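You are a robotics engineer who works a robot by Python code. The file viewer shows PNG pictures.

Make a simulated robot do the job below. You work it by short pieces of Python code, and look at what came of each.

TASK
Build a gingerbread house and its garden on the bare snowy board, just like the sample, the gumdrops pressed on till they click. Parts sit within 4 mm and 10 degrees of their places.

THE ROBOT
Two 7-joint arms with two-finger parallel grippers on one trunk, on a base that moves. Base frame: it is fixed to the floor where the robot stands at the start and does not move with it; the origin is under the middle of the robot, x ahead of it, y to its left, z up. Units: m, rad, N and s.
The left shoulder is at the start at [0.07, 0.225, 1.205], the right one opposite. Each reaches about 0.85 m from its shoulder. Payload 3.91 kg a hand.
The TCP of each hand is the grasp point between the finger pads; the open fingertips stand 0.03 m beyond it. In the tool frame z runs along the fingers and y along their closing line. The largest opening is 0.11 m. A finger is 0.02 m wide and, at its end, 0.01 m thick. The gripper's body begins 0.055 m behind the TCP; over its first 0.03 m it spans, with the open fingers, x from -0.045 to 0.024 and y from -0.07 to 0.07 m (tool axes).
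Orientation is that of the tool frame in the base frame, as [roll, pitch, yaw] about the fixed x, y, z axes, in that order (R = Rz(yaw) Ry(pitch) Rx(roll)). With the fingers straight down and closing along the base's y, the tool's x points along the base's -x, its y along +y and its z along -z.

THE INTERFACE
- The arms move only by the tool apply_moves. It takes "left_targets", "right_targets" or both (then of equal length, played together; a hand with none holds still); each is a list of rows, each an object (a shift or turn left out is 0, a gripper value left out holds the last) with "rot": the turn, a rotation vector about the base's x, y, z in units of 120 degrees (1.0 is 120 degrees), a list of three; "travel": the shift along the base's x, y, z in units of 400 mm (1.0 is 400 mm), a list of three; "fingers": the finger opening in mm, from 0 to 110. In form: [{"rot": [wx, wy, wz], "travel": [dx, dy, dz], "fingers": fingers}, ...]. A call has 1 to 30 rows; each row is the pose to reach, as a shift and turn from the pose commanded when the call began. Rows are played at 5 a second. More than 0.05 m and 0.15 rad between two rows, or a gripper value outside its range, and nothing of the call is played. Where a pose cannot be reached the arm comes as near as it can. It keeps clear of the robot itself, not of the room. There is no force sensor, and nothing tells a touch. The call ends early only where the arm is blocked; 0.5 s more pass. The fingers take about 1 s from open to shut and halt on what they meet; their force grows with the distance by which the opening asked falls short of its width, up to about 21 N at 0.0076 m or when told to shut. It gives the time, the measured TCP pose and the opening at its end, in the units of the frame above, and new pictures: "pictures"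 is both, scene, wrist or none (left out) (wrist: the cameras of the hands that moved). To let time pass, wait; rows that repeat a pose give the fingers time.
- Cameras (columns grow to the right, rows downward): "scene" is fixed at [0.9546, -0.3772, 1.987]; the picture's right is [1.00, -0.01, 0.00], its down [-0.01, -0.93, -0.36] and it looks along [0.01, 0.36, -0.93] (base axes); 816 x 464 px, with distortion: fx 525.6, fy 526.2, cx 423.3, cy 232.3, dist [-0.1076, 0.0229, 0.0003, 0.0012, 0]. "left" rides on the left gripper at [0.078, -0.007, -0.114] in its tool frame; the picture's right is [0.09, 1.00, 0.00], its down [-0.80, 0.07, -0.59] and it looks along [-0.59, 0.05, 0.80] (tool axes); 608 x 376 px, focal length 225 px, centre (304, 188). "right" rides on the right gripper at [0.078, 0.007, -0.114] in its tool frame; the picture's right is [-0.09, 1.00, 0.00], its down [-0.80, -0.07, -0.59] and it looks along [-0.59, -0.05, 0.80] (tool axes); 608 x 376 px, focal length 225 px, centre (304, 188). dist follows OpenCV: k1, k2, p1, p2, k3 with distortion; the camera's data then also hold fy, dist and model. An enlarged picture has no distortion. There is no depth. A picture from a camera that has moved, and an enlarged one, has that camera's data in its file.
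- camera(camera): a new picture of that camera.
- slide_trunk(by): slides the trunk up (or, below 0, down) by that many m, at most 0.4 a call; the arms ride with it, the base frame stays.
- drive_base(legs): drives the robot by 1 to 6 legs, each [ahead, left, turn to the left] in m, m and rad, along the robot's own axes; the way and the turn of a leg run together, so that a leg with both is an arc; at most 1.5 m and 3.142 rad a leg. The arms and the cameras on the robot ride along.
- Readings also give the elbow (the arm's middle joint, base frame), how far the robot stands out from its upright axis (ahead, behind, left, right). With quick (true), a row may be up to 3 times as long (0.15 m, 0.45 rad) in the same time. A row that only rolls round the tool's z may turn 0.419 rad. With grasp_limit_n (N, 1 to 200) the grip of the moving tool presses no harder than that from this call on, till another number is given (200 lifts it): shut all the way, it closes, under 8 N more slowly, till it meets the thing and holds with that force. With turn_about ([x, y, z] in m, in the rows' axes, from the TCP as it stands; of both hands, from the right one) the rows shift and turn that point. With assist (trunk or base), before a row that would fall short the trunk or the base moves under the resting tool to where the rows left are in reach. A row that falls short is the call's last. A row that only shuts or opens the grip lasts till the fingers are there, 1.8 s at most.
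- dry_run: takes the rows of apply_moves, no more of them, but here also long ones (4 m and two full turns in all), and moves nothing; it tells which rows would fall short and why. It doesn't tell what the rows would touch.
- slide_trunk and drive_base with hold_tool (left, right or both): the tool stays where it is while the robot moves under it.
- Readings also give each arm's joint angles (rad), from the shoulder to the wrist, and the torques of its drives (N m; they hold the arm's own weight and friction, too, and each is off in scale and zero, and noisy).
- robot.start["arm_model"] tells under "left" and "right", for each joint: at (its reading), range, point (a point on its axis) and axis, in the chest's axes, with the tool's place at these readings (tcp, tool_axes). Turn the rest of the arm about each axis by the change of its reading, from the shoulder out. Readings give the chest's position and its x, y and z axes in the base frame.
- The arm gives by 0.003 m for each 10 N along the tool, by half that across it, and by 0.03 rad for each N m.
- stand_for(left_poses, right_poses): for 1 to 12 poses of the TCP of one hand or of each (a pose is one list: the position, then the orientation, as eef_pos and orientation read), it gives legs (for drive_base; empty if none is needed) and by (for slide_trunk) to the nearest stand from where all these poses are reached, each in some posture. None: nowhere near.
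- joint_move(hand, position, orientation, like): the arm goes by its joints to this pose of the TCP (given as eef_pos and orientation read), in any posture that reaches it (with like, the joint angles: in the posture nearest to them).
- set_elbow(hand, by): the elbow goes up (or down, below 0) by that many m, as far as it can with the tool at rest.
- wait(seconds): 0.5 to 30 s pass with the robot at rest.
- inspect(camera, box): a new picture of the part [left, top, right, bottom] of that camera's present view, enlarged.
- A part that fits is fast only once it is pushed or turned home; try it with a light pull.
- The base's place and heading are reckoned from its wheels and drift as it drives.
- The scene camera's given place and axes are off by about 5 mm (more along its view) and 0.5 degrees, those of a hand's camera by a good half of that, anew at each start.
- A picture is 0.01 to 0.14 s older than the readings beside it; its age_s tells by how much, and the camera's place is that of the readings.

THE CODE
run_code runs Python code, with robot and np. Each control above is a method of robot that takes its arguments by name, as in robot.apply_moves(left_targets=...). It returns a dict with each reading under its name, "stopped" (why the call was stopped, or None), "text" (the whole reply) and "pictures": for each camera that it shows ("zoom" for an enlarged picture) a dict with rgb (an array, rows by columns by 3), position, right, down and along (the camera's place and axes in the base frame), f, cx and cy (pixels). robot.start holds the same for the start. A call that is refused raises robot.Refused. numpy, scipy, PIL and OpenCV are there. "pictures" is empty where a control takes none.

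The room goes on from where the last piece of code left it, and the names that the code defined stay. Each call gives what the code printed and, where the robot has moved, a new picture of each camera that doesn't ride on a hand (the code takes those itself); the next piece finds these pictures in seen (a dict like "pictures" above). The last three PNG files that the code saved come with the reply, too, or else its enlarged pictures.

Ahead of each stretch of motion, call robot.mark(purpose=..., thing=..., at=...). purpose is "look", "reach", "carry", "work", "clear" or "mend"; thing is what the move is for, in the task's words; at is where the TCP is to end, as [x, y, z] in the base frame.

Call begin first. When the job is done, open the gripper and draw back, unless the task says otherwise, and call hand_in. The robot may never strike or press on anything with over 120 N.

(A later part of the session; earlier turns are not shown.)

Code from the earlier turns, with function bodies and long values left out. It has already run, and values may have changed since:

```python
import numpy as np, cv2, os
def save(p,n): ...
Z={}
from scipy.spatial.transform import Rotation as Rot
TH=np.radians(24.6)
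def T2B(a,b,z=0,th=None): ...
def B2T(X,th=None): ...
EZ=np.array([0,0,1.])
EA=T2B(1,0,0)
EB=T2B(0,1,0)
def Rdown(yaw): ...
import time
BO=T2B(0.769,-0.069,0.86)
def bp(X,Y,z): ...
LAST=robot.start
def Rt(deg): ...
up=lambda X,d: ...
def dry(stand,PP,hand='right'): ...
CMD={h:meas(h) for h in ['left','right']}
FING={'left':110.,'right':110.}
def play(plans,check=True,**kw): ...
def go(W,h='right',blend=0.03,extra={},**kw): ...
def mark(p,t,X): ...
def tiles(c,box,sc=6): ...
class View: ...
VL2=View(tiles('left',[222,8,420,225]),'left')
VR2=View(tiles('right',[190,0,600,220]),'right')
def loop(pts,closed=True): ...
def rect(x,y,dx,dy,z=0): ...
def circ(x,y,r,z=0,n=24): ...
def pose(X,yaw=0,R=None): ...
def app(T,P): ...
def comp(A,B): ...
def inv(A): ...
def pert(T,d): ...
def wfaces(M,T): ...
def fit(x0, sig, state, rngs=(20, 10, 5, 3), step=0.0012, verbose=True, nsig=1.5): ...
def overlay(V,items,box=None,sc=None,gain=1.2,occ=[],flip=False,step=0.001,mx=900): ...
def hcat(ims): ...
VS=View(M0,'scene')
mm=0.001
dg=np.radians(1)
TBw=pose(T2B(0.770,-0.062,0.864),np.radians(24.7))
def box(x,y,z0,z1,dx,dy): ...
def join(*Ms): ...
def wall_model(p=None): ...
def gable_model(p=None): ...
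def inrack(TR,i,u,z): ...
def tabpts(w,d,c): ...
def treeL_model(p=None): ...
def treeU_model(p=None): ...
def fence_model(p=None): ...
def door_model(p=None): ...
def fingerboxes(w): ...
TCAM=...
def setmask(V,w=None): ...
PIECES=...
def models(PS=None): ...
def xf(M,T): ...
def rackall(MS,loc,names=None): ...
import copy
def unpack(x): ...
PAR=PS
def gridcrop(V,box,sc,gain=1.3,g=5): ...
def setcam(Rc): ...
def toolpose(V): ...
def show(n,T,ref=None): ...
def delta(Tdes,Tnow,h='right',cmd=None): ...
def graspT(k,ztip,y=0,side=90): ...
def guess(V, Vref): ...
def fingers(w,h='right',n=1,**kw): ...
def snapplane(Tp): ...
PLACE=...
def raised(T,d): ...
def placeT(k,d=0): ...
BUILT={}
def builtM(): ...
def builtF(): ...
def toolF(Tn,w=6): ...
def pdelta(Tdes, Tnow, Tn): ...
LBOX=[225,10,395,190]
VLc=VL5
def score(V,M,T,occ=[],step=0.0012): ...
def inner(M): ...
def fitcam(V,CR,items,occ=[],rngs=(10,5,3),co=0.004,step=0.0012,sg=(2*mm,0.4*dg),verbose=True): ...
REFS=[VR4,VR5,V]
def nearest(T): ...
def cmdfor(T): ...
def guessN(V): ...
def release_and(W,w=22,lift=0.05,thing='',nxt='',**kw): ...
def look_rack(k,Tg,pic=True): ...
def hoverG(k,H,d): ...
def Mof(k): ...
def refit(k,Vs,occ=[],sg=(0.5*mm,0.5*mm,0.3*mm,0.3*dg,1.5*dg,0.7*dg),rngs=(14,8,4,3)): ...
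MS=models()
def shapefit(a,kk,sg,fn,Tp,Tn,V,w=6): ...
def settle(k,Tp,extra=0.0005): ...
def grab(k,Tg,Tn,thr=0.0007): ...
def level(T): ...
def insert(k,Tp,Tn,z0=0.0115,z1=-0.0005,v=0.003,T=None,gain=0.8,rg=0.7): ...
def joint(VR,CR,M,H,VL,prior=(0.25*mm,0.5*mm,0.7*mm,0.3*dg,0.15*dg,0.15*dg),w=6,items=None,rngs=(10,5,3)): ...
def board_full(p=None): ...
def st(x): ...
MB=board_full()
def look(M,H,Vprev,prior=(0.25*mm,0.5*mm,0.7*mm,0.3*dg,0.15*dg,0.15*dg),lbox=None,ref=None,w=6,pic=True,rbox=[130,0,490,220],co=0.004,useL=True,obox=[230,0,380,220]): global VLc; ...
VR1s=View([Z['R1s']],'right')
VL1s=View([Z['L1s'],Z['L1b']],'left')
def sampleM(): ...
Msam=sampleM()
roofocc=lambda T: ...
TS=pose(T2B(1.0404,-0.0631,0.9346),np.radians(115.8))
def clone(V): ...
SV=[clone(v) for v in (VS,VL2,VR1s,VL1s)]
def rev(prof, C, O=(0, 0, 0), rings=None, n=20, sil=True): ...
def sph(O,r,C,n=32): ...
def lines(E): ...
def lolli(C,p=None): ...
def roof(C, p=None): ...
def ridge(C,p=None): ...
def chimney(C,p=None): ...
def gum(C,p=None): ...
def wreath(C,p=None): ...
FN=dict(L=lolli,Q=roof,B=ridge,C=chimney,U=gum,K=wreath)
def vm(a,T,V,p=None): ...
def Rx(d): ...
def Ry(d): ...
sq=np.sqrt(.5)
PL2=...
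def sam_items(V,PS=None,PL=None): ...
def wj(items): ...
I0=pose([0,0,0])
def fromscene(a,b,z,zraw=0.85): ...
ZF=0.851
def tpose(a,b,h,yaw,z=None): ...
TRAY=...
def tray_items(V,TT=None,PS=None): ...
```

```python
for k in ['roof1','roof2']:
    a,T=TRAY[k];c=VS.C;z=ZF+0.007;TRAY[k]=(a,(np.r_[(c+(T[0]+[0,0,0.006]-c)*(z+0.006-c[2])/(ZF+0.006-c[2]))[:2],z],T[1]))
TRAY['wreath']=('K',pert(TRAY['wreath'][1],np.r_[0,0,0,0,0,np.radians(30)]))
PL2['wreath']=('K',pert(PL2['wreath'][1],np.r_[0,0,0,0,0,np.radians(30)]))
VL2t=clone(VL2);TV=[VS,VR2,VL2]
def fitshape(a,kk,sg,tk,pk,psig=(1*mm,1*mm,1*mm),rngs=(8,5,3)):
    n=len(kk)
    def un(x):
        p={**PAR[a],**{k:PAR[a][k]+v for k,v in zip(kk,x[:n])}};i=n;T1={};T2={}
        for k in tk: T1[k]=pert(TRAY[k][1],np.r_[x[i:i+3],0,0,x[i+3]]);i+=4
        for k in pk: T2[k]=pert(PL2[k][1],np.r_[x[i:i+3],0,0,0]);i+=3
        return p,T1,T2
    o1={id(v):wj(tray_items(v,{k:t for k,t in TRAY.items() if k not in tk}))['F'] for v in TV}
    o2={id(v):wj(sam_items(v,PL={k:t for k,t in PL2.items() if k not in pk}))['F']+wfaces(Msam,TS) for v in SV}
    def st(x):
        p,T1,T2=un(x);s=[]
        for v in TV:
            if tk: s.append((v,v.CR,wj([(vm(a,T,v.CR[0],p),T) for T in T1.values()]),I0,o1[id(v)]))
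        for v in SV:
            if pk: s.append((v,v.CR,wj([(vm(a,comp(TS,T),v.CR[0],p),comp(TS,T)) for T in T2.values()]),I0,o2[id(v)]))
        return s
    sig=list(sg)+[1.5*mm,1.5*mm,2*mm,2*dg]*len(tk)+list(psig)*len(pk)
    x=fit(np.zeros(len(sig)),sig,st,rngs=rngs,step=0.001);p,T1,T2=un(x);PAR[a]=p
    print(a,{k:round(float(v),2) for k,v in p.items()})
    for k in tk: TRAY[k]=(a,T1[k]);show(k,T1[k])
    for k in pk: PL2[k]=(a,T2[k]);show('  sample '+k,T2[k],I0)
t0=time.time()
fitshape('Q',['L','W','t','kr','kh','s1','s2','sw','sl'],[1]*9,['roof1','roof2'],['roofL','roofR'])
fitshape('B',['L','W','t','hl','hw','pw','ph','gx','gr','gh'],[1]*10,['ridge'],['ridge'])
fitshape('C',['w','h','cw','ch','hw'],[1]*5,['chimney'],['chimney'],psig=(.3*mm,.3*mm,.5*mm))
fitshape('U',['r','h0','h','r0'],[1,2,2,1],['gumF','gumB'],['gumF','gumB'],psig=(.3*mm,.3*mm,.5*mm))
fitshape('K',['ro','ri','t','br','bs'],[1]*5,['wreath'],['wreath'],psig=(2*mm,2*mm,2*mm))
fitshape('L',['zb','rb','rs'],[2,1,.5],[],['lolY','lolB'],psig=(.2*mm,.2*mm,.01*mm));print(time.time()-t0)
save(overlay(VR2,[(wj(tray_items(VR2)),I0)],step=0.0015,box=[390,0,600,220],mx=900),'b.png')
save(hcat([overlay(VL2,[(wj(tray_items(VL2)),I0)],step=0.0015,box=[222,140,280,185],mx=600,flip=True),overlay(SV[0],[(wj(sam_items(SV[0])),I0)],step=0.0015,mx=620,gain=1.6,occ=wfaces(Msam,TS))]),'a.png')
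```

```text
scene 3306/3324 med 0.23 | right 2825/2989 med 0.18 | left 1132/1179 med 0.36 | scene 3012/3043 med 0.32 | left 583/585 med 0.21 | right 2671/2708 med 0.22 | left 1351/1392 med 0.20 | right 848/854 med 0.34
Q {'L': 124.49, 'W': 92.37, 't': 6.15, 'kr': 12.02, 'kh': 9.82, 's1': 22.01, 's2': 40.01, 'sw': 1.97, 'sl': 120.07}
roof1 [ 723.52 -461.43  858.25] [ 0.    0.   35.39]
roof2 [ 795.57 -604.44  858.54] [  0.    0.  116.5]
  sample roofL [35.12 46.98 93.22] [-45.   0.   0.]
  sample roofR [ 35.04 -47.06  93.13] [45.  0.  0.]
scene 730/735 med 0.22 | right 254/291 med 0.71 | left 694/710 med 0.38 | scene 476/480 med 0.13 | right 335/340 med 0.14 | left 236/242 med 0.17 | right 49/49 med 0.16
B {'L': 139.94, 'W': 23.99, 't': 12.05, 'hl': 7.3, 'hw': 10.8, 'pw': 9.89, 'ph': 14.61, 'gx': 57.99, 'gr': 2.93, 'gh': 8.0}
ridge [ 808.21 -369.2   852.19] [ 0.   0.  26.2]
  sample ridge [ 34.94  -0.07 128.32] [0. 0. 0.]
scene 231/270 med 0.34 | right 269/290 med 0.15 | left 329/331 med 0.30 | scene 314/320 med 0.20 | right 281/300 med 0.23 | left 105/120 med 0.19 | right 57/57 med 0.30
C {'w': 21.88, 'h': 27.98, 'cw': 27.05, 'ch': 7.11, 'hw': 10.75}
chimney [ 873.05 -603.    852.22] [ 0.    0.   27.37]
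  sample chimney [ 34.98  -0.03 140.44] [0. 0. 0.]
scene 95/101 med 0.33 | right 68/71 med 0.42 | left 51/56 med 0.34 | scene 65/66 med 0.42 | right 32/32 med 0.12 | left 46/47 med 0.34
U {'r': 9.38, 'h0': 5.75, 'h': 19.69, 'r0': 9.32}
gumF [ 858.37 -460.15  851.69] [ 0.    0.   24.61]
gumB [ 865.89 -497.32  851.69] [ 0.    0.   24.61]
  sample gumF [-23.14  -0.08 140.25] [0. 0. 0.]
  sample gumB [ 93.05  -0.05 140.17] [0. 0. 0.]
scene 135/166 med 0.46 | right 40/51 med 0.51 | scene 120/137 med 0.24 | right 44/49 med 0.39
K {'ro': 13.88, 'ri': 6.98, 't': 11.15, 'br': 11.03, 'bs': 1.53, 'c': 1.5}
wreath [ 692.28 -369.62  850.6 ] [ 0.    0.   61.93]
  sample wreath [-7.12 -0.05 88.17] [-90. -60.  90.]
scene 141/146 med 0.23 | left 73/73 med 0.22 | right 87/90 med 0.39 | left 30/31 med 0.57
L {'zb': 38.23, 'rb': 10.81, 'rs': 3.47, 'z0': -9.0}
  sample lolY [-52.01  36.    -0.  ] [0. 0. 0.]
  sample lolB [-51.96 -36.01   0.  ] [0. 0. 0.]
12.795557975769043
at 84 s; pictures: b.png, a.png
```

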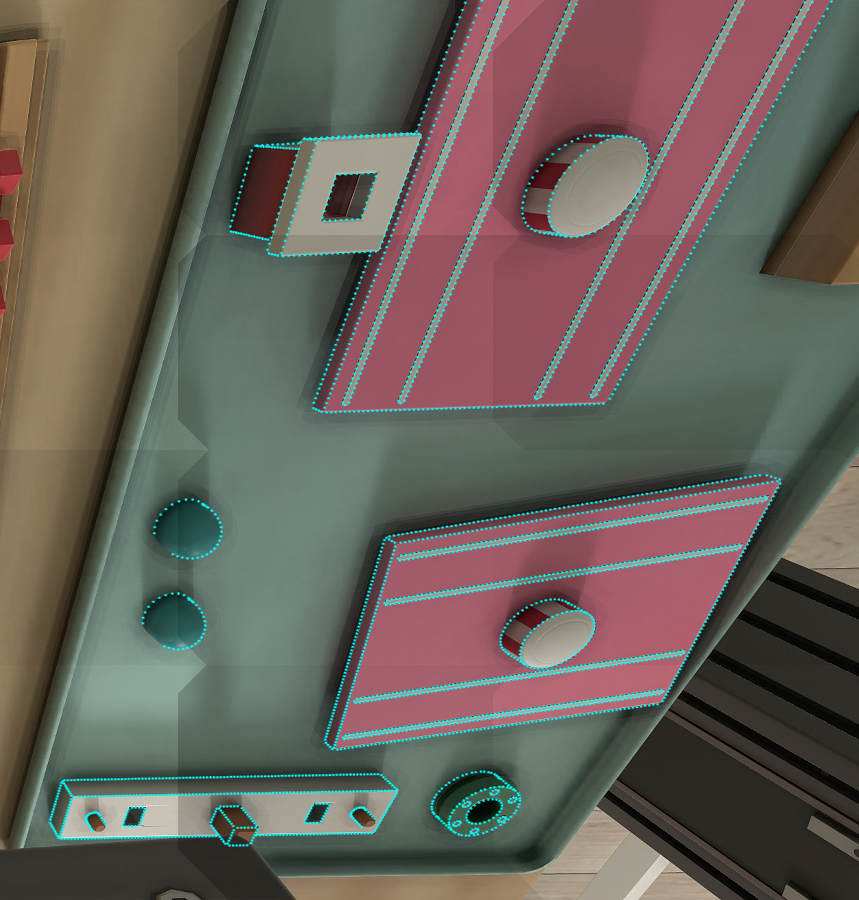

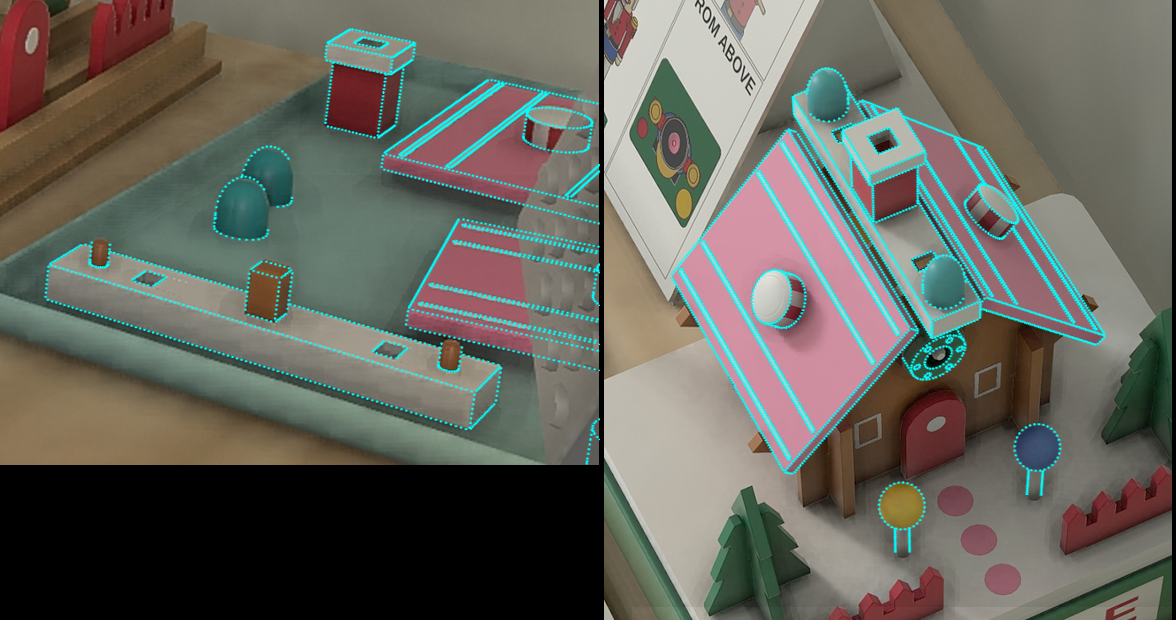

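```python
def dryplan(W,h='right',**kw):
    return dry(None,W,h)
X0,R0=CMD['right']
for k,side in [('lolB',90),('lolB',180),('lolB',135),('lolY',90),('lolY',180)]:
    Xl=TRAY[k][1][0]+EZ*0.038
    Xg=Xl+EZ*0.022
    W=[(up(X0,0.09),R0),(T2B(0.74,-0.40,0.99),Rt(side)),(up(Xg,0.06),Rt(side)),(Xg,Rt(side)),(up(Xg,0.06),Rt(side)),(T2B(0.74,-0.40,1.0),Rt(150)),(bp(-0.052,-0.036,0.17),Rt(180)),(bp(-0.052,-0.036,0.06),Rt(180))]
    print(k,side,B2T(Xl),dryplan(W))
print(LAST['right_joint angles'])
```

```text
lolB 90 [ 0.6934 -0.6468  0.903 ] every row is in reach
lolB 180 [ 0.6934 -0.6468  0.903 ] every row is in reach
lolB 135 [ 0.6934 -0.6468  0.903 ] every row is in reach
lolY 90 [ 0.6922 -0.5983  0.903 ] every row is in reach
lolY 180 [ 0.6922 -0.5983  0.903 ] every row is in reach
[1.197, 0.19, -2.096, 1.737, -1.026, -0.459, 1.941]
at 84 s; pictures: scene
```

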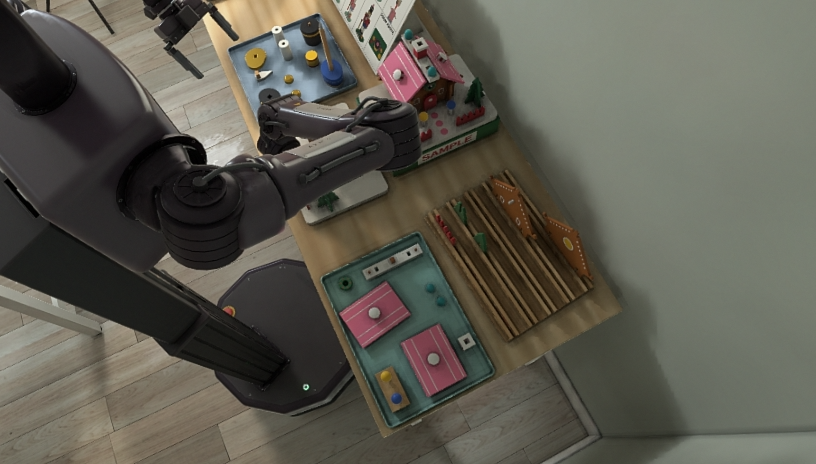

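```python
def Rb(deg): return TBw[1]@Rdown(np.radians(deg))
Tg=(TRAY['lolB'][1][0]+EZ*(0.038+0.065),Rb(180));G=cmdfor(Tg)
r=release_and([(T2B(0.73,-0.33,1.005),Rt(125)),(up(G[0],0.025),G[1],38),(G[0],G[1],38)],w=17,lift=0.095,thing='fence',nxt='blue lollipop')
V=View(tiles('right',[100,0,420,220]),'right');setmask(V)
INTRAY=list(TRAY)
def trayM(V,ex=[]): return wj(tray_items(V,{k:TRAY[k] for k in INTRAY if k not in ex}))
CR=guessN(V);V.C,V.R=CR
fitcam(V,CR,[(trayM(V,['lolB','lolY']),I0)],co=0.006)
save(overlay(V,[(trayM(V),I0)],box=[100,0,420,220],sc=3.6,step=0.002),'a.png');print(r['right_joint angles'],r['right_elbow'])
```

```text
right rows 1 T [ 0.6825 -0.1323  0.9068] err mm [-1.6 -1.3  1.7] deg [-0.01  0.25 -0.32] w 0.0174 stopped None
right rows 17 T [ 0.6913 -0.6484  0.9686] err mm [-2.3 -1.   0.4] deg [-0.11 -0.04 -0.02] w 0.0372 stopped None
right cam fit [1081, 1081, 644, 444] of 1399 off guess [ 0.41 -0.77 -1.94] [ 0.26 -0.21  0.14]
[1.087, 2.133, -2.224, 2.058, -0.489, -0.178, -1.429] [0.8053, -0.4094, 1.4822]
at 91 s; pictures: scene, a.png
```

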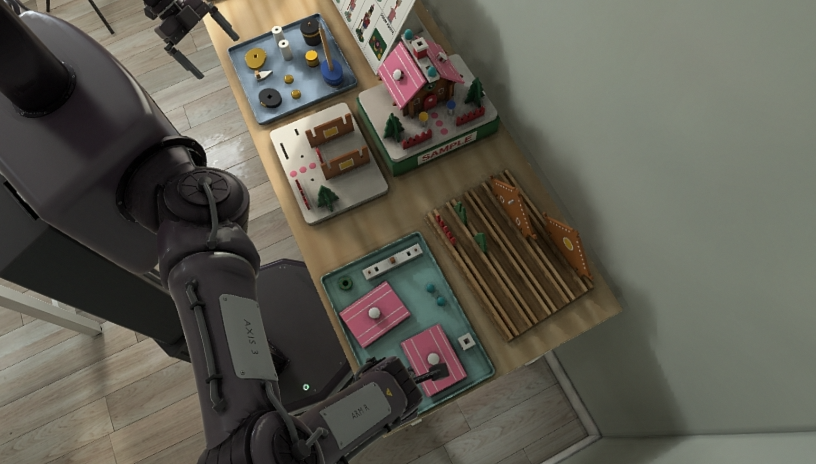

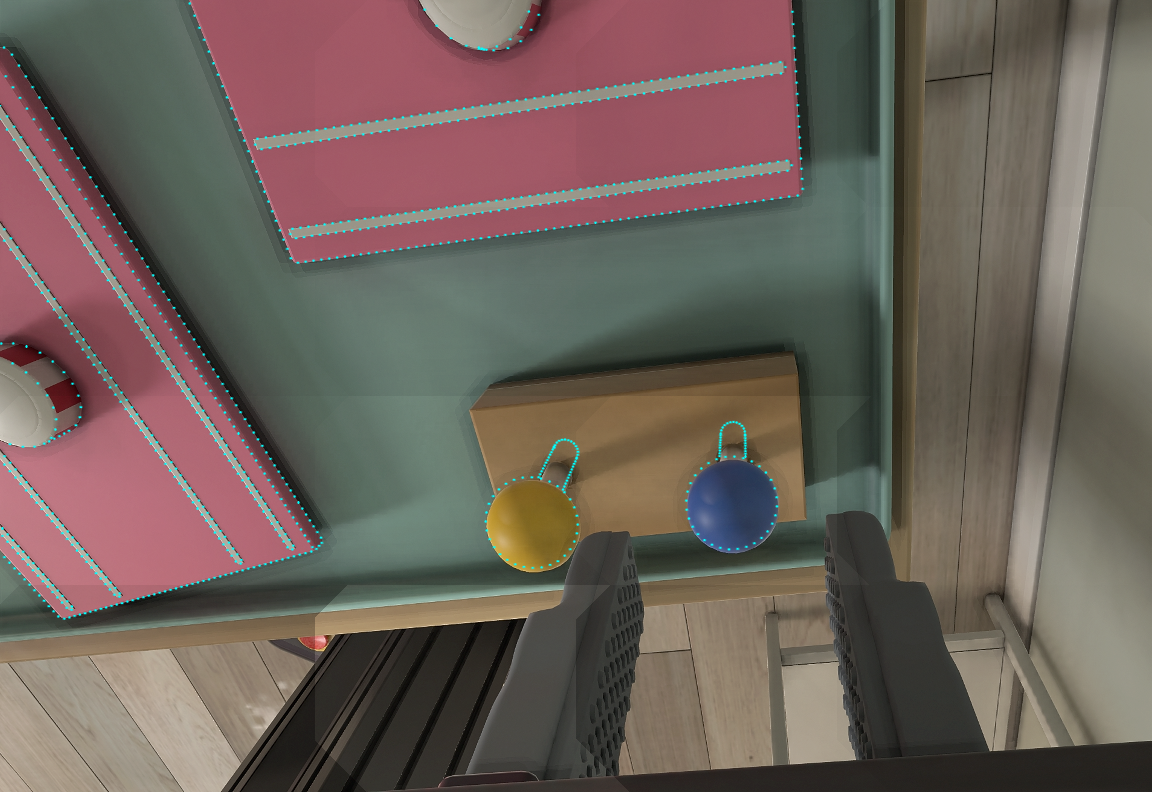

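```python
def fittray(k,Vs,sg=(1.5*mm,1.5*mm,2*mm,0.01*dg,0.01*dg,1*dg),occ=[],rngs=(12,6,3)):
    a,T=TRAY[k]
    x=fit(np.zeros(6),sg,lambda x:[(v,v.CR,vm(a,pert(T,x),v.CR[0]),pert(T,x),trayM(v,[k])['F']+occ) for v in Vs],rngs=rngs,step=0.0007);TRAY[k]=(a,pert(T,x));show(k,TRAY[k][1]);print('  sd',np.round(fit.sd[:3]*1000,2))
holder=wfaces(box(0,0,0,20,40,80),pose(T2B(0.693,-0.6225,0.852),TH+1.5*dg))
for k in ['lolB','lolY']: fittray(k,[V,VS],occ=holder,sg=(1.5*mm,1.5*mm,2*mm,1*dg,1*dg,0.01*dg))
REFS.append(V);Tn=toolpose(V)
Xb=app(TRAY['lolB'][1],np.array([0,0,PAR['L']['zb']/1000]))
Tg=(Xb+EZ*0.021,Rb(180));G=delta(Tg,Tn)
mark('reach','blue lollipop',G[0])
r=go([(G[0],G[1],34)],v=0.02)
def look_tray(k,Tg,box=[130,0,480,220],extra=[]):
    V=View(tiles('right',box),'right');setmask(V);CR=guessN(V);V.C,V.R=CR
    fitcam(V,CR,[(trayM(V),I0)]+extra,co=0.004,occ=holder);Tn=toolpose(V);show('tool rel grasp',Tn,Tg);REFS.append(V)
    save(overlay(V,[(trayM(V),I0)]+extra,box=box,sc=3,step=0.002),'a.png');return V,Tn
V,Tn=look_tray('lolB',Tg)
```

```text
right 49/49 med 0.30 | scene 32/32 med 0.31
lolB [ 693.51 -647.11  867.55] [-0.04  0.07 24.6 ]
  sd [0.58 0.1  0.32]
right 52/54 med 0.37 | scene 32/32 med 0.39
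lolY [ 692.22 -599.12  867.18] [-0.03 -0.02 24.6 ]
  sd [0.49 0.34 0.37]
right rows 3 T [ 0.6903 -0.6495  0.9309] err mm [-2.7 -2.2  1.7] deg [-0.31  0.15 -0.33] w 0.0335 stopped None
right cam fit [668, 667, 667, 667] of 908 off guess [-0.34 -0.26  1.22] [-0.2   0.16 -0.35]
tool rel grasp [-0.61  0.17 -1.42] [-0.2  -0.16  0.35]
at 92 s; pictures: scene, a.png
```

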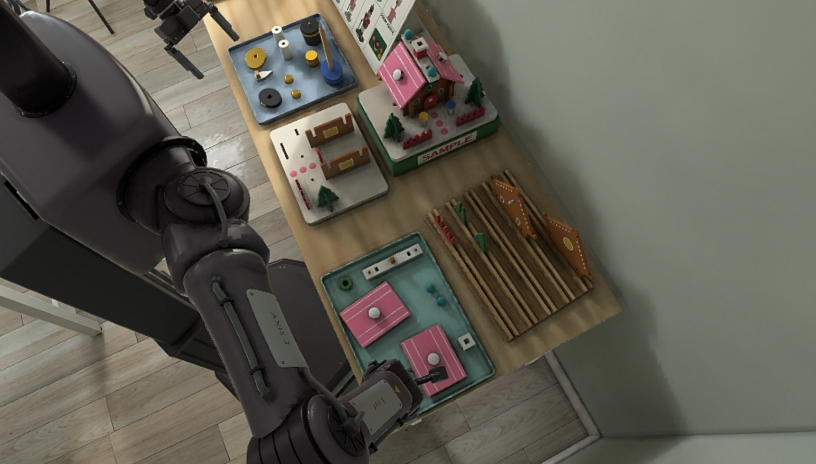

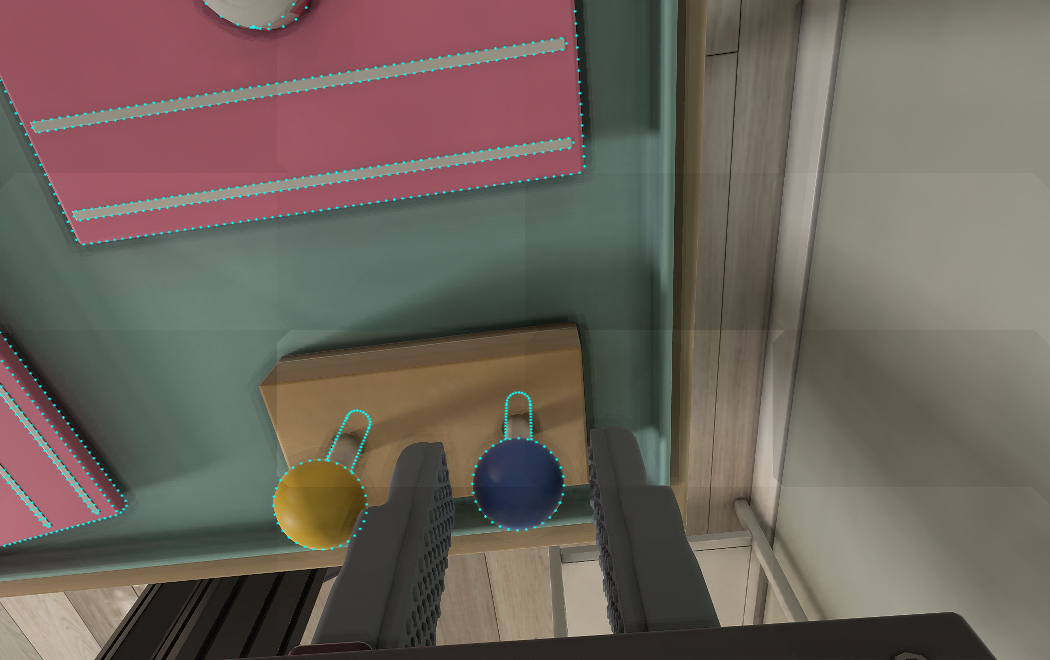

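```python
ZB=PAR['L']['zb']/1000
def lolC(C): return xf(lolli(C+[0,0,ZB]),pose([0,0,-ZB]))
def MV(M,T,V): return M(app(inv(T),V.C if isinstance(V,View) else V)) if callable(M) else M
def Mof(k): return MS[PIECES[k][3]] if k in PIECES else MS[k]
def builtM(V=None,ex=[]):
    C=V if V is not None else BO+EZ*0.4
    return [(MV(Mof(k),T,C),T) for k,T in BUILT.items() if k not in ex]
def builtF(V=None): return sum([wfaces(M,T) for M,T in builtM(V)],[])
BOCC=lambda:wfaces(box(0,0,-15,-0.2,210,280),TBw)
def joint(VR,CR,M,H,VL,prior,w=6,rngs=(10,5,3),extra=[]):
    Ti=inv(TCAM['right']);Tp=comp(comp(CR,Ti),H)
    Ms=wj([(MB,TBw)]+builtM(CR[0])+extra);bo=BOCC();Mr=MV(M,Tp,CR[0])
    if VL is not None: Ml=MV(M,Tp,VL);Fl=builtF(VL)+bo+toolF(comp(CR,Ti),w)
    o=wfaces(Mr,Tp)
    def st(x):
        C=pert(CR,x[:6]);Tp=comp(comp(C,Ti),pert(H,x[6:]))
        s=[(VR,C,Ms,I0,o),(VR,C,Mr,Tp,Ms['F']+bo)]
        if VL is not None: s.append((VL,VL.CR,Ml,Tp,Fl))
        return s
    x=fit(np.zeros(12),[1.5*mm]*3+[0.3*dg]*3+list(prior),st,rngs=rngs,step=0.0007,verbose=False)
    s=st(x);sc=[score(v,m,t,o,0.0007) for v,c,m,t,o in s]
    return sum(a for a,b in sc),sc,x,s[0][1],pert(H,x[6:]),fit.sd[6:]
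def look(M,H,Vprev,prior=(0.25*mm,0.5*mm,0.7*mm,0.3*dg,0.15*dg,0.15*dg),lbox=None,ref=None,w=None,pic=True,rbox=[130,0,490,220],co=0.004,useL=True,obox=[230,0,380,220],osc=3.2):
    global VLc
    w=w or LAST['right_width']*1000+0.5
    VR=View(tiles('right',rbox),'right');setmask(VR,w)
    CR=guess(VR,Vprev);Tn=comp(CR,inv(TCAM['right']));Tp=comp(Tn,H);VL=None
    if useL:
        VL=View(tiles('left',lbox or LBOX),'left');setmask(VL);C=VLc.CR[0]
        fitcam(VL,VLc.CR,[(MB,TBw)]+builtM(C),occ=wfaces(MV(M,Tp,C),Tp)+toolF(Tn,w),co=0.002,rngs=(6,3),step=0.002);VLc=VL
    fitcam(VR,CR,[(MB,TBw)]+builtM(CR[0]),occ=wfaces(MV(M,Tp,CR[0]),Tp),co=co,step=0.0015)
    res=[joint(VR,C,M,H,VL,prior,w) for C in [VR.CR]+[(VR.CR[0]+d,VR.CR[1]) for d in [EA*0.0008,-EA*0.0008,EB*0.0008,-EB*0.0008]]]
    res.sort(key=lambda o:-o[0]);o=res[0];print('joint',[int(r[0]) for r in res],[(int(a),b) for a,b in o[1]])
    VR.CR=o[3];VR.C,VR.R=VR.CR;Tn=toolpose(VR);Tp2=comp(Tn,o[4]);x=o[2][6:]
    print('slip in hand',np.round(x[:3]*1000,2),np.round(np.degrees(x[3:]),2),'sd',np.round(o[5][:3]*1000,2),np.round(np.degrees(o[5][3:]),2))
    if ref is not None: show('part rel place',Tp2,ref)
    show('in tool',Tp2,Tn)
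    if pic:
        ims=[overlay(VR,[(MV(M,Tp2,VR),Tp2),(MB,TBw)]+builtM(VR),box=obox,sc=osc,step=0.002)]
        if useL: ims.append(overlay(VL,[(MV(M,Tp2,VL),Tp2),(MB,TBw)]+builtM(VL),flip=True,step=0.002,mx=700,occ=BOCC()))
        save(hcat(ims),'a.png')
    return VR,Tn,Tp2,o[4]
def refit(k,Vs,occ=[],sg=(0.5*mm,0.5*mm,0.3*mm,0.3*dg,1.0*dg,0.7*dg),rngs=(10,5,3)):
    T=BUILT[k];M=Mof(k)
    d=[(V,MV(M,T,V),sum([wfaces(m,t) for m,t in builtM(V,[k])],[])+list(occ)+BOCC()) for V in Vs]
    x=fit(np.zeros(6),sg,lambda x:[(V,V.CR,m,pert(T,x),o) for V,m,o in d],rngs=rngs,step=0.0008);BUILT[k]=pert(T,x);show(k+' rel place',BUILT[k],placeT(k))
MS['lolB']=MS['lolY']=lolC
PLACE['lolB']=pose([-0.052,-0.036,ZB]);PLACE['lolY']=pose([-0.052,0.036,ZB])
fingers(0);INTRAY.remove('lolB')
H=comp(inv(Tn),(Xb,TBw[1]));H=(H[0]*[1,0,1]+[0,0.00015,0],H[1]);show('H',H,I0)
G=hoverG('lolB',H,0.018);X0,R0=CMD['right'];zc=TBw[0][2]+0.085+0.012+0.05+0.022
mark('carry','blue lollipop',G[0])
r=go([(up(X0,0.065),R0),(T2B(0.71,-0.27,zc),G[1]),(np.r_[G[0][:2],zc],G[1]),G],blend=0.02)
LP=(0.6*mm,0.2*mm,0.6*mm,1.5*dg,1.5*dg,0.001*dg)
V,Tn,Tp,H=look(lolC,H,nearest(CMD['right']),prior=LP,ref=placeT('lolB'));REFS.append(V)
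def tip(Tp,k): print('tip rel hole',np.round(app(inv(placeT(k)),app(Tp,np.array([0,0,-ZB-0.009])))*1000+[0,0,ZB*1000],2))
tip(Tp,'lolB')
```

```text
right rows 1 T [ 0.6893 -0.6473  0.9324] err mm [-3.7 -0.   3.2] deg [-0.31  0.15 -0.33] w 0.0205 stopped None
H [ 0.68  0.15 22.41] [-179.81    0.16   -0.35]
right rows 19 T [ 0.7153 -0.1007  0.9442] err mm [-1.8 -2.5  2.6] deg [-0.09  0.14 -0.16] w 0.0205 stopped None
left cam fit [1303, 1303, 1302, 1302] of 1734 off guess [ 0.13  0.47 -0.35] [-0.03  0.    0.01]
right cam fit [802, 802, 801, 801] of 1443 off guess [-0.9  -0.07 -0.36] [ 0.12 -0.1   0.03]
joint [1900, 1898, 1893, 1893, 1890] [(1745, 3159), (84, 100), (70, 94)]
slip in hand [-0.59  0.1  -1.07] [-0.41  0.3  -0.  ] sd [0.1  0.07 0.15] [0.12 0.14 0.  ]
part rel place [-1.26  0.29 16.45] [-0.29  0.18  0.03]
in tool [ 0.08  0.05 23.48] [179.78  -0.14  -0.35]
tip rel hole [-1.41  0.05  7.45]
at 98 s; pictures: scene, a.png
```

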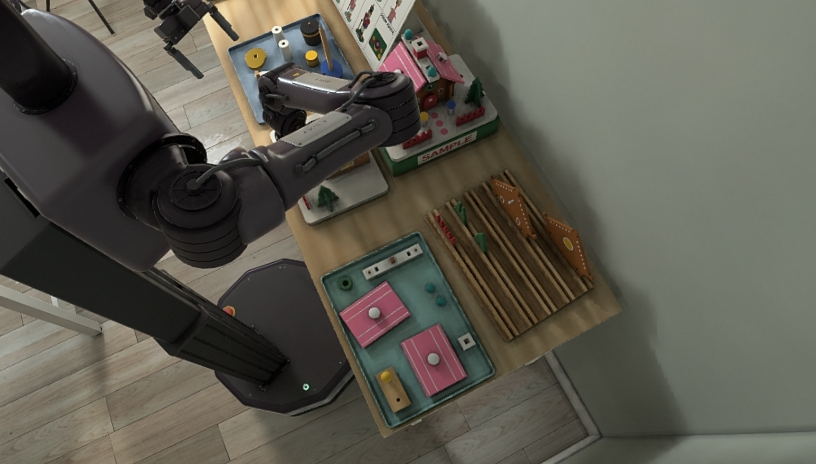

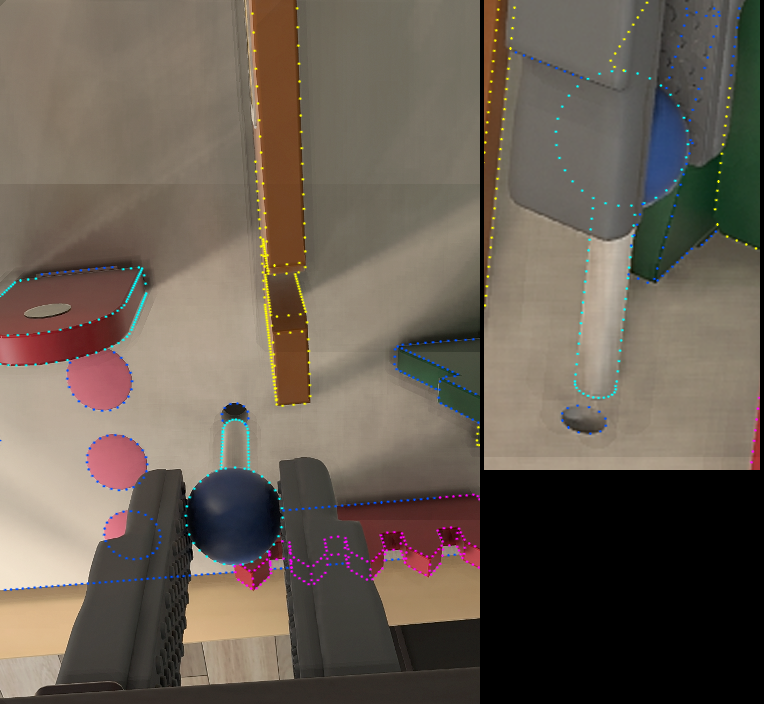

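```python
r=insert('lolB',Tp,Tn,z0=0.014,z1=0.0115,v=0.003)
V,Tn,Tp,H=look(lolC,H,V,prior=(0.2*mm,0.1*mm,0.2*mm,0.3*dg,0.3*dg,0.001*dg),ref=placeT('lolB'));tip(Tp,'lolB')
```

```text
right rows 2 T [ 0.7165 -0.0993  0.9398] err mm [-1.5 -0.7  3.2] deg [-0.29  0.38 -0.13] w 0.0205 stopped None
left cam fit [1295, 1295, 1295, 1295] of 1710 off guess [ 0.11 -0.08  0.04] [ 0.01  0.   -0.  ]
right cam fit [770, 769, 769, 768] of 1408 off guess [-0.12  0.25 -0.17] [-0.2   0.17  0.02]
joint [1832, 1830, 1827, 1825, 1801] [(1673, 3079), (86, 100), (71, 98)]
slip in hand [-0.1   0.01 -0.16] [-0.01 -0.04 -0.  ] sd [0.07 0.06 0.11] [0.1  0.12 0.  ]
part rel place [-0.89 -0.2  11.39] [-0.29  0.18  0.03]
in tool [-0.01  0.04 23.64] [179.77  -0.1   -0.35]
tip rel hole [-1.03 -0.44  2.39]
at 99 s; pictures: scene, a.png
```

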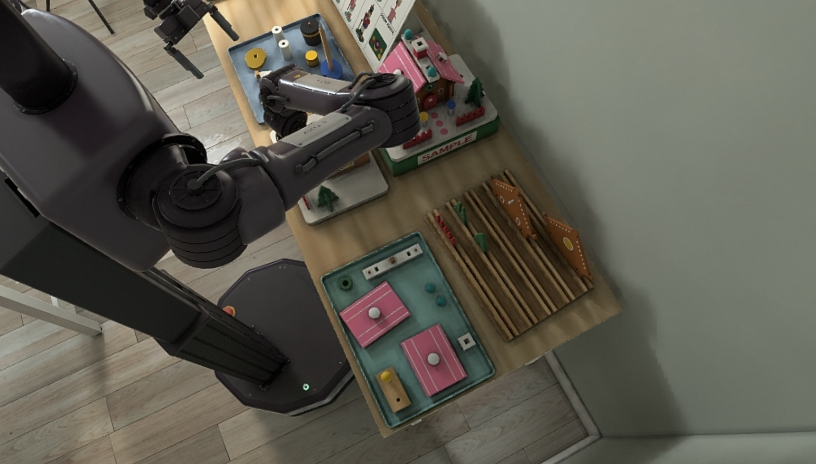

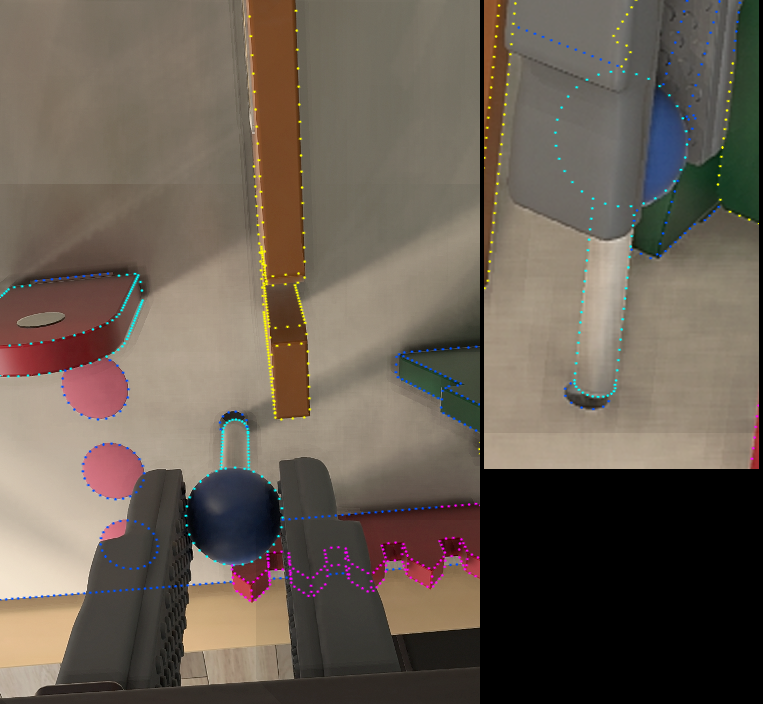

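```python
def shiftdown(d,dz,v=0.003,first=0.0005):
    X0,R0=CMD['right'];A=X0+d-EZ*first;B=X0+d-EZ*dz;n=max(1,int(np.ceil((dz-first)/v)))
    return play({'right':np.array([np.r_[A+(B-A)*t,0,0,0,FING['right']] for t in np.arange(n+1)/n])})
def tiperr(Tp,k): return app(inv(placeT(k)),app(Tp,np.array([0,0,-ZB-0.009])))+[0,0,ZB]
e=tiperr(Tp,'lolB')
r=shiftdown(-TBw[1]@np.r_[e[:2],0]*0.85,0.0114+0.0003)
V,Tn,Tp,H=look(lolC,H,V,prior=(0.4*mm,0.1*mm,0.6*mm,1*dg,1*dg,0.001*dg),ref=placeT('lolB'));tip(Tp,'lolB')
```

```text
right rows 5 T [ 0.7171 -0.0995  0.9276] err mm [-1.9 -1.4  2.7] deg [ 0.07  0.33 -0.13] w 0.0205 stopped None
left cam fit [1238, 1238, 1238, 1238] of 1627 off guess [-0.18  0.03  0.03] [-0.   -0.01  0.01]
right cam fit [724, 724, 723, 723] of 1341 off guess [ 1.25 -0.9   0.24] [0.2  0.08 0.01]
joint [1666, 1663, 1662, 1660, 1515] [(1564, 2932), (55, 65), (46, 62)]
slip in hand [-0.15  0.01 -0.26] [-0.02  0.34 -0.  ] sd [0.12 0.06 0.21] [0.13 0.29 0.  ]
part rel place [ 0.89 -0.26 -0.18] [-0.11  0.58  0.05]
in tool [-0.16  0.03 23.9 ] [179.75  -0.43  -0.34]
tip rel hole [ 0.41 -0.35 -9.18]
at 100 s; pictures: scene, a.png
```

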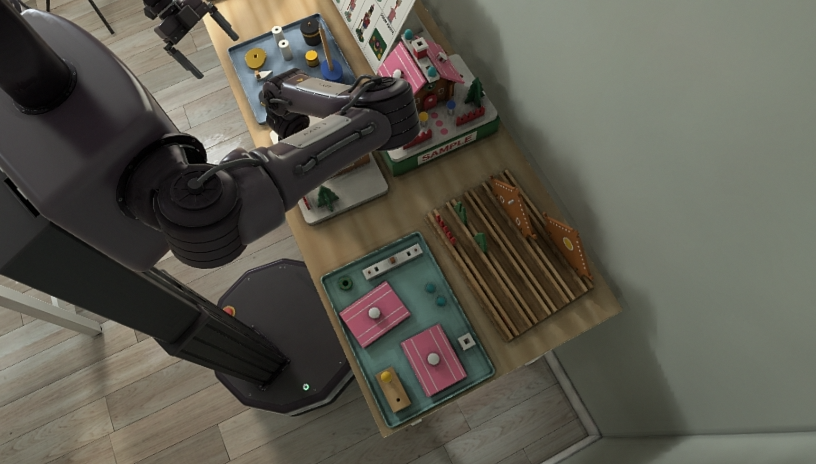

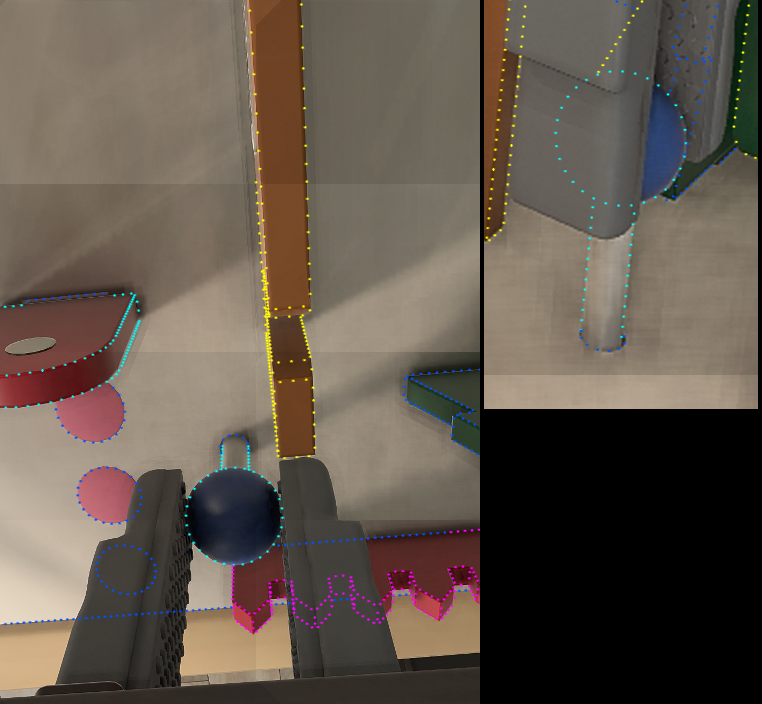

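```python
settle('lolB',Tp)
Xb=app(TRAY['lolY'][1],np.array([0,0,ZB]));Tg=(Xb+EZ*0.022,Rb(180));G=cmdfor(Tg)
r=release_and([(T2B(0.71,-0.27,1.02),G[1]),(up(G[0],0.055),G[1]),(G[0],G[1],34)],w=34,lift=0.09,thing='blue lollipop',nxt='yellow lollipop',blend=0.022)
V,Tn=look_tray('lolY',Tg)
```

```text
right rows 1 T [ 0.7194 -0.1016  0.9255] err mm [ 0.5 -3.4  0.6] deg [-0.12  0.04 -0.13] w 0.0341 stopped None
right rows 17 T [ 0.6919 -0.6002  0.929 ] err mm [-0.4 -1.1  0.6] deg [-0.04  0.13 -0.28] w 0.0341 stopped None
right cam fit [1026, 1017, 710, 709] of 1370 off guess [2.76 0.03 1.1 ] [ 0.28 -0.07  0.03]
tool rel grasp [ 2.91 -0.54 -1.04] [ 0.28  0.07 -0.03]
at 106 s; pictures: scene, a.png
```

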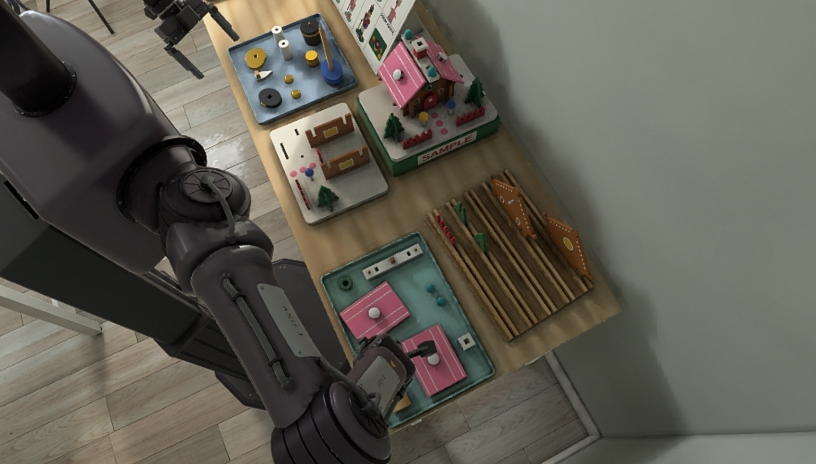

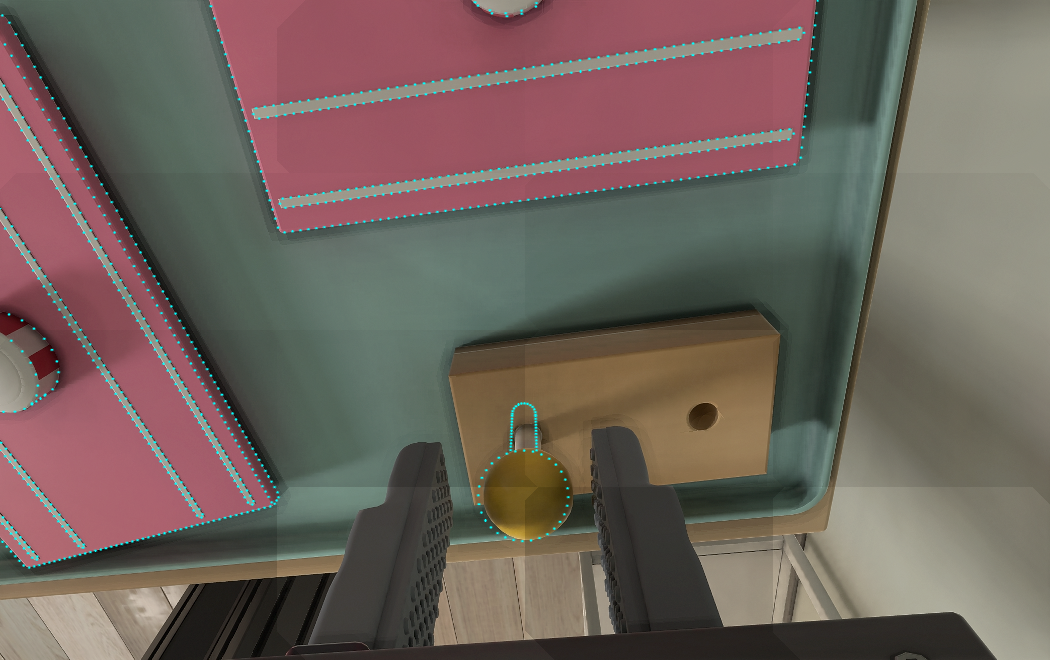

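```python
fittray('lolY',[V,REFS[-4] if False else VS],occ=holder,sg=(1*mm,1*mm,0.5*mm,0.3*dg,0.3*dg,0.01*dg))
Xb=app(TRAY['lolY'][1],np.array([0,0,ZB]));d=(Xb+EZ*0.022-Tn[0])*[1,1,0];print(d)
X0,R0=CMD['right'];play({'right':np.array([np.r_[X0+d*0.9,0,0,0,30],np.r_[X0+d*0.9,0,0,0,0]])},check=False);INTRAY.remove('lolY')
Tn=(Tn[0]+d,Tn[1]);H=comp(inv(Tn),(Xb,TBw[1]));H=(H[0]*[1,0,1]+[0,0.0001,0.0005],H[1]);show('H',H,I0)
G=hoverG('lolY',H,0.016);X0,R0=CMD['right'];zc=TBw[0][2]+0.085+0.012+0.05+0.022
mark('carry','yellow lollipop',G[0])
r=go([(up(X0,0.065),R0),(T2B(0.71,-0.27,zc),G[1]),(np.r_[G[0][:2],zc-0.02],G[1]),G],blend=0.02)
V,Tn,Tp,H=look(lolC,H,nearest(CMD['right']),prior=(1*mm,0.2*mm,0.8*mm,1.5*dg,1.5*dg,0.001*dg),ref=placeT('lolY'));REFS.append(V);tip(Tp,'lolY')
refit('lolB',[V,VLc],toolF(Tn,22),sg=(1.5*mm,1.5*mm,0.5*mm,2*dg,2*dg,0.001*dg));refit('fenceR',[V,VLc],toolF(Tn,22))
```

```text
right 62/64 med 0.25 | scene 13/32 med 1.49
lolY [ 692.44 -600.32  867.16] [ 0.02 -0.03 24.6 ]
  sd [0.24 0.06 0.25]
[-0.0017 -0.0027 -0.    ]
right rows 2 T [ 0.6898 -0.6013  0.9297] err mm [-0.  -0.6  1.3] deg [-0.11  0.25 -0.28] w 0.0204 stopped None
H [-0.03  0.1  23.56] [179.72  -0.07   0.03]
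right rows 19 T [ 0.7181 -0.0279  0.9413] err mm [-0.2 -1.2  0.1] deg [-0.2   0.26 -0.16] w 0.0204 stopped None
left cam fit [1116, 1116, 1116, 1116] of 1520 off guess [ 0.15  0.09 -0.12] [-0.01  0.   -0.02]
right cam fit [552, 550, 549, 549] of 1336 off guess [ 1.94  1.36 -1.31] [-0.37  0.17  0.07]
joint [1360, 1344, 1343, 1340, 1335] [(1213, 2901), (73, 100), (73, 94)]
slip in hand [0.11 0.09 0.13] [0.93 0.13 0.  ] sd [0.09 0.08 0.14] [0.12 0.13 0.  ]
part rel place [ 1.68  0.4  15.01] [0.58 0.31 0.1 ]
in tool [ 0.08  0.01 23.43] [-179.34   -0.2     0.03]
tip rel hole [1.42 0.88 6.01]
right 78/79 med 0.36 | left 85/93 med 0.29
lolB rel place [ 0.26 -0.32 -0.09] [ 0.02 -0.2   0.05]
right 497/542 med 0.35 | left 417/421 med 0.26
fenceR rel place [0.38 0.21 0.03] [-0.16  0.12  0.11]
at 112 s; pictures: scene, a.png
```

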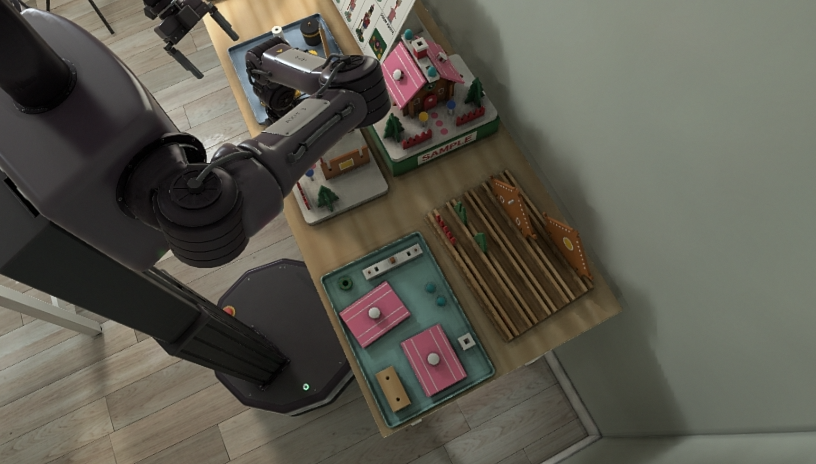

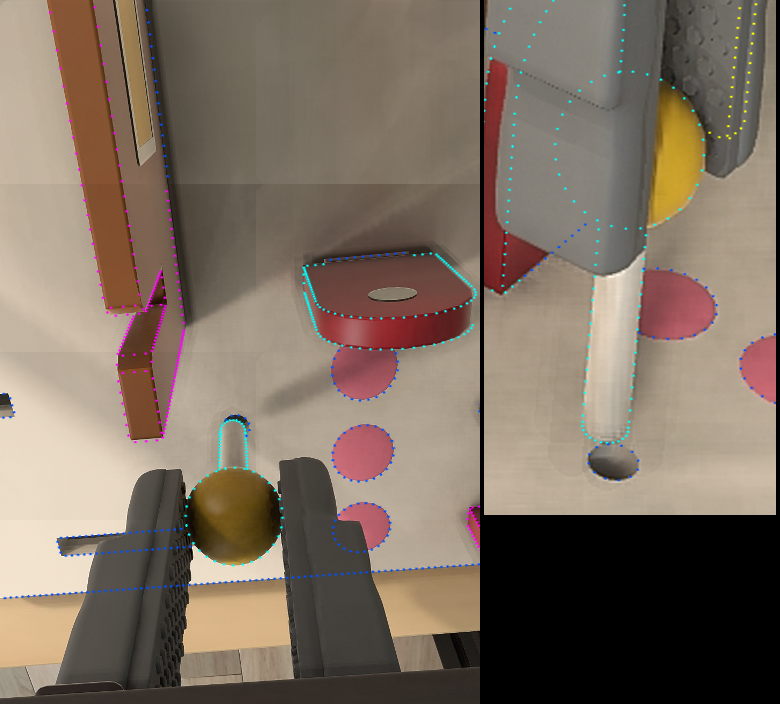

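```python
e=tiperr(Tp,'lolY')
r=shiftdown(-TBw[1]@np.r_[e[:2],0]*0.85,0.004,first=0.001)
V,Tn,Tp,H=look(lolC,H,V,prior=(0.2*mm,0.1*mm,0.2*mm,0.3*dg,0.3*dg,0.001*dg),ref=placeT('lolY'));tip(Tp,'lolY')
e=tiperr(Tp,'lolY')
if np.hypot(*e[:2])<0.0013:
    r=shiftdown(-TBw[1]@np.r_[e[:2],0]*0.7,e[2]+0.009+0.0003)
    V,Tn,Tp,H=look(lolC,H,V,prior=(0.4*mm,0.1*mm,0.6*mm,1*dg,1*dg,0.001*dg),ref=placeT('lolY'));tip(Tp,'lolY')
```

```text
right rows 2 T [ 0.7155 -0.0287  0.9387] err mm [-1.6 -1.3  1.5] deg [-0.2   0.26 -0.16] w 0.0204 stopped None
left cam fit [1113, 1113, 1113, 1113] of 1477 off guess [ 0.08 -0.07  0.05] [ 0. -0. -0.]
right cam fit [617, 616, 592, 387] of 1316 off guess [-1.7  -1.15  0.95] [-0.01 -0.03 -0.04]
joint [1496, 1487, 1481, 1478, 1473] [(1347, 2861), (74, 101), (73, 92)]
slip in hand [0.03 0.   0.05] [ 0.01 -0.01 -0.  ] sd [0.07 0.06 0.11] [0.1  0.11 0.  ]
part rel place [-1.13 -1.47 11.95] [0.58 0.27 0.06]
in tool [ 0.1   0.01 23.38] [-179.33   -0.19    0.03]
tip rel hole [-1.35 -0.99  2.96]
at 113 s; pictures: scene, a.png
```

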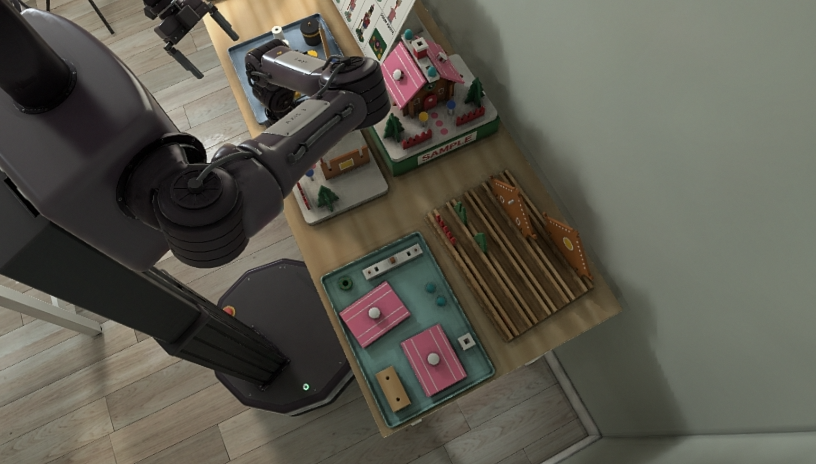

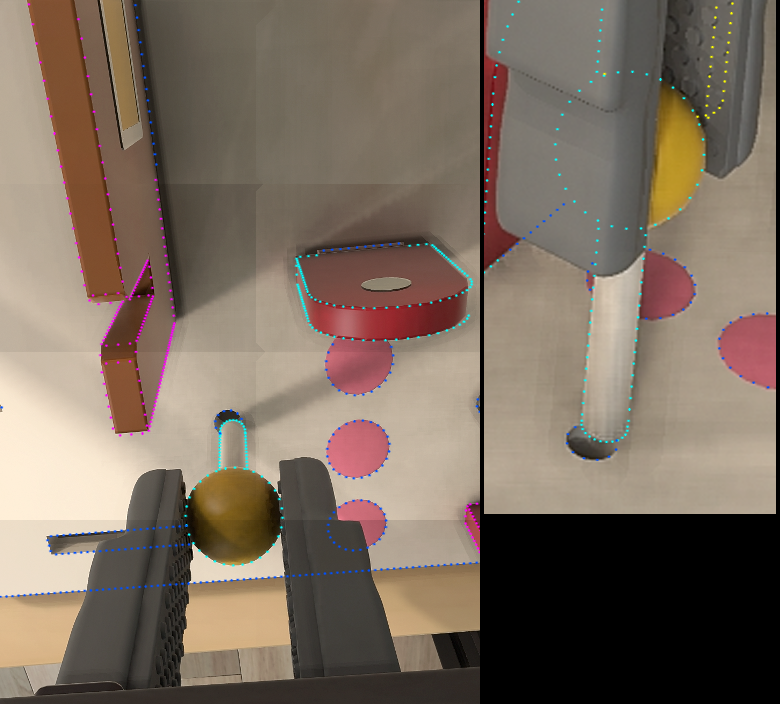

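```python
r=shiftdown(-TBw[1]@np.r_[e[:2],0]*0.6,e[2]+0.009+0.0003,v=0.0022)
V,Tn,Tp,H=look(lolC,H,V,prior=(0.4*mm,0.1*mm,0.8*mm,1.5*dg,1.5*dg,0.001*dg),ref=placeT('lolY'));tip(Tp,'lolY')
```

```text
right rows 7 T [ 0.716  -0.0291  0.9274] err mm [-1.9 -2.3  2.5] deg [-0.13  0.26 -0.16] w 0.0204 stopped None
left cam fit [1033, 1033, 1033, 1033] of 1354 off guess [-0.1   0.16  0.01] [-0.  0. -0.]
right cam fit [577, 576, 576, 576] of 1209 off guess [-0.02 -0.17  0.13] [0.15 0.03 0.03]
joint [1374, 1353, 1347, 1335, 1335] [(1274, 2627), (56, 66), (43, 54)]
slip in hand [-0.07 -0.01 -0.12] [ 0.04 -0.38  0.  ] sd [0.11 0.06 0.2 ] [0.13 0.27 0.  ]
part rel place [-0.42 -0.72 -0.21] [ 0.78 -0.04  0.09]
in tool [ 0.03  0.02 23.5 ] [-179.28    0.19    0.04]
tip rel hole [-0.39 -0.08 -9.21]
at 115 s; pictures: scene, a.png
```

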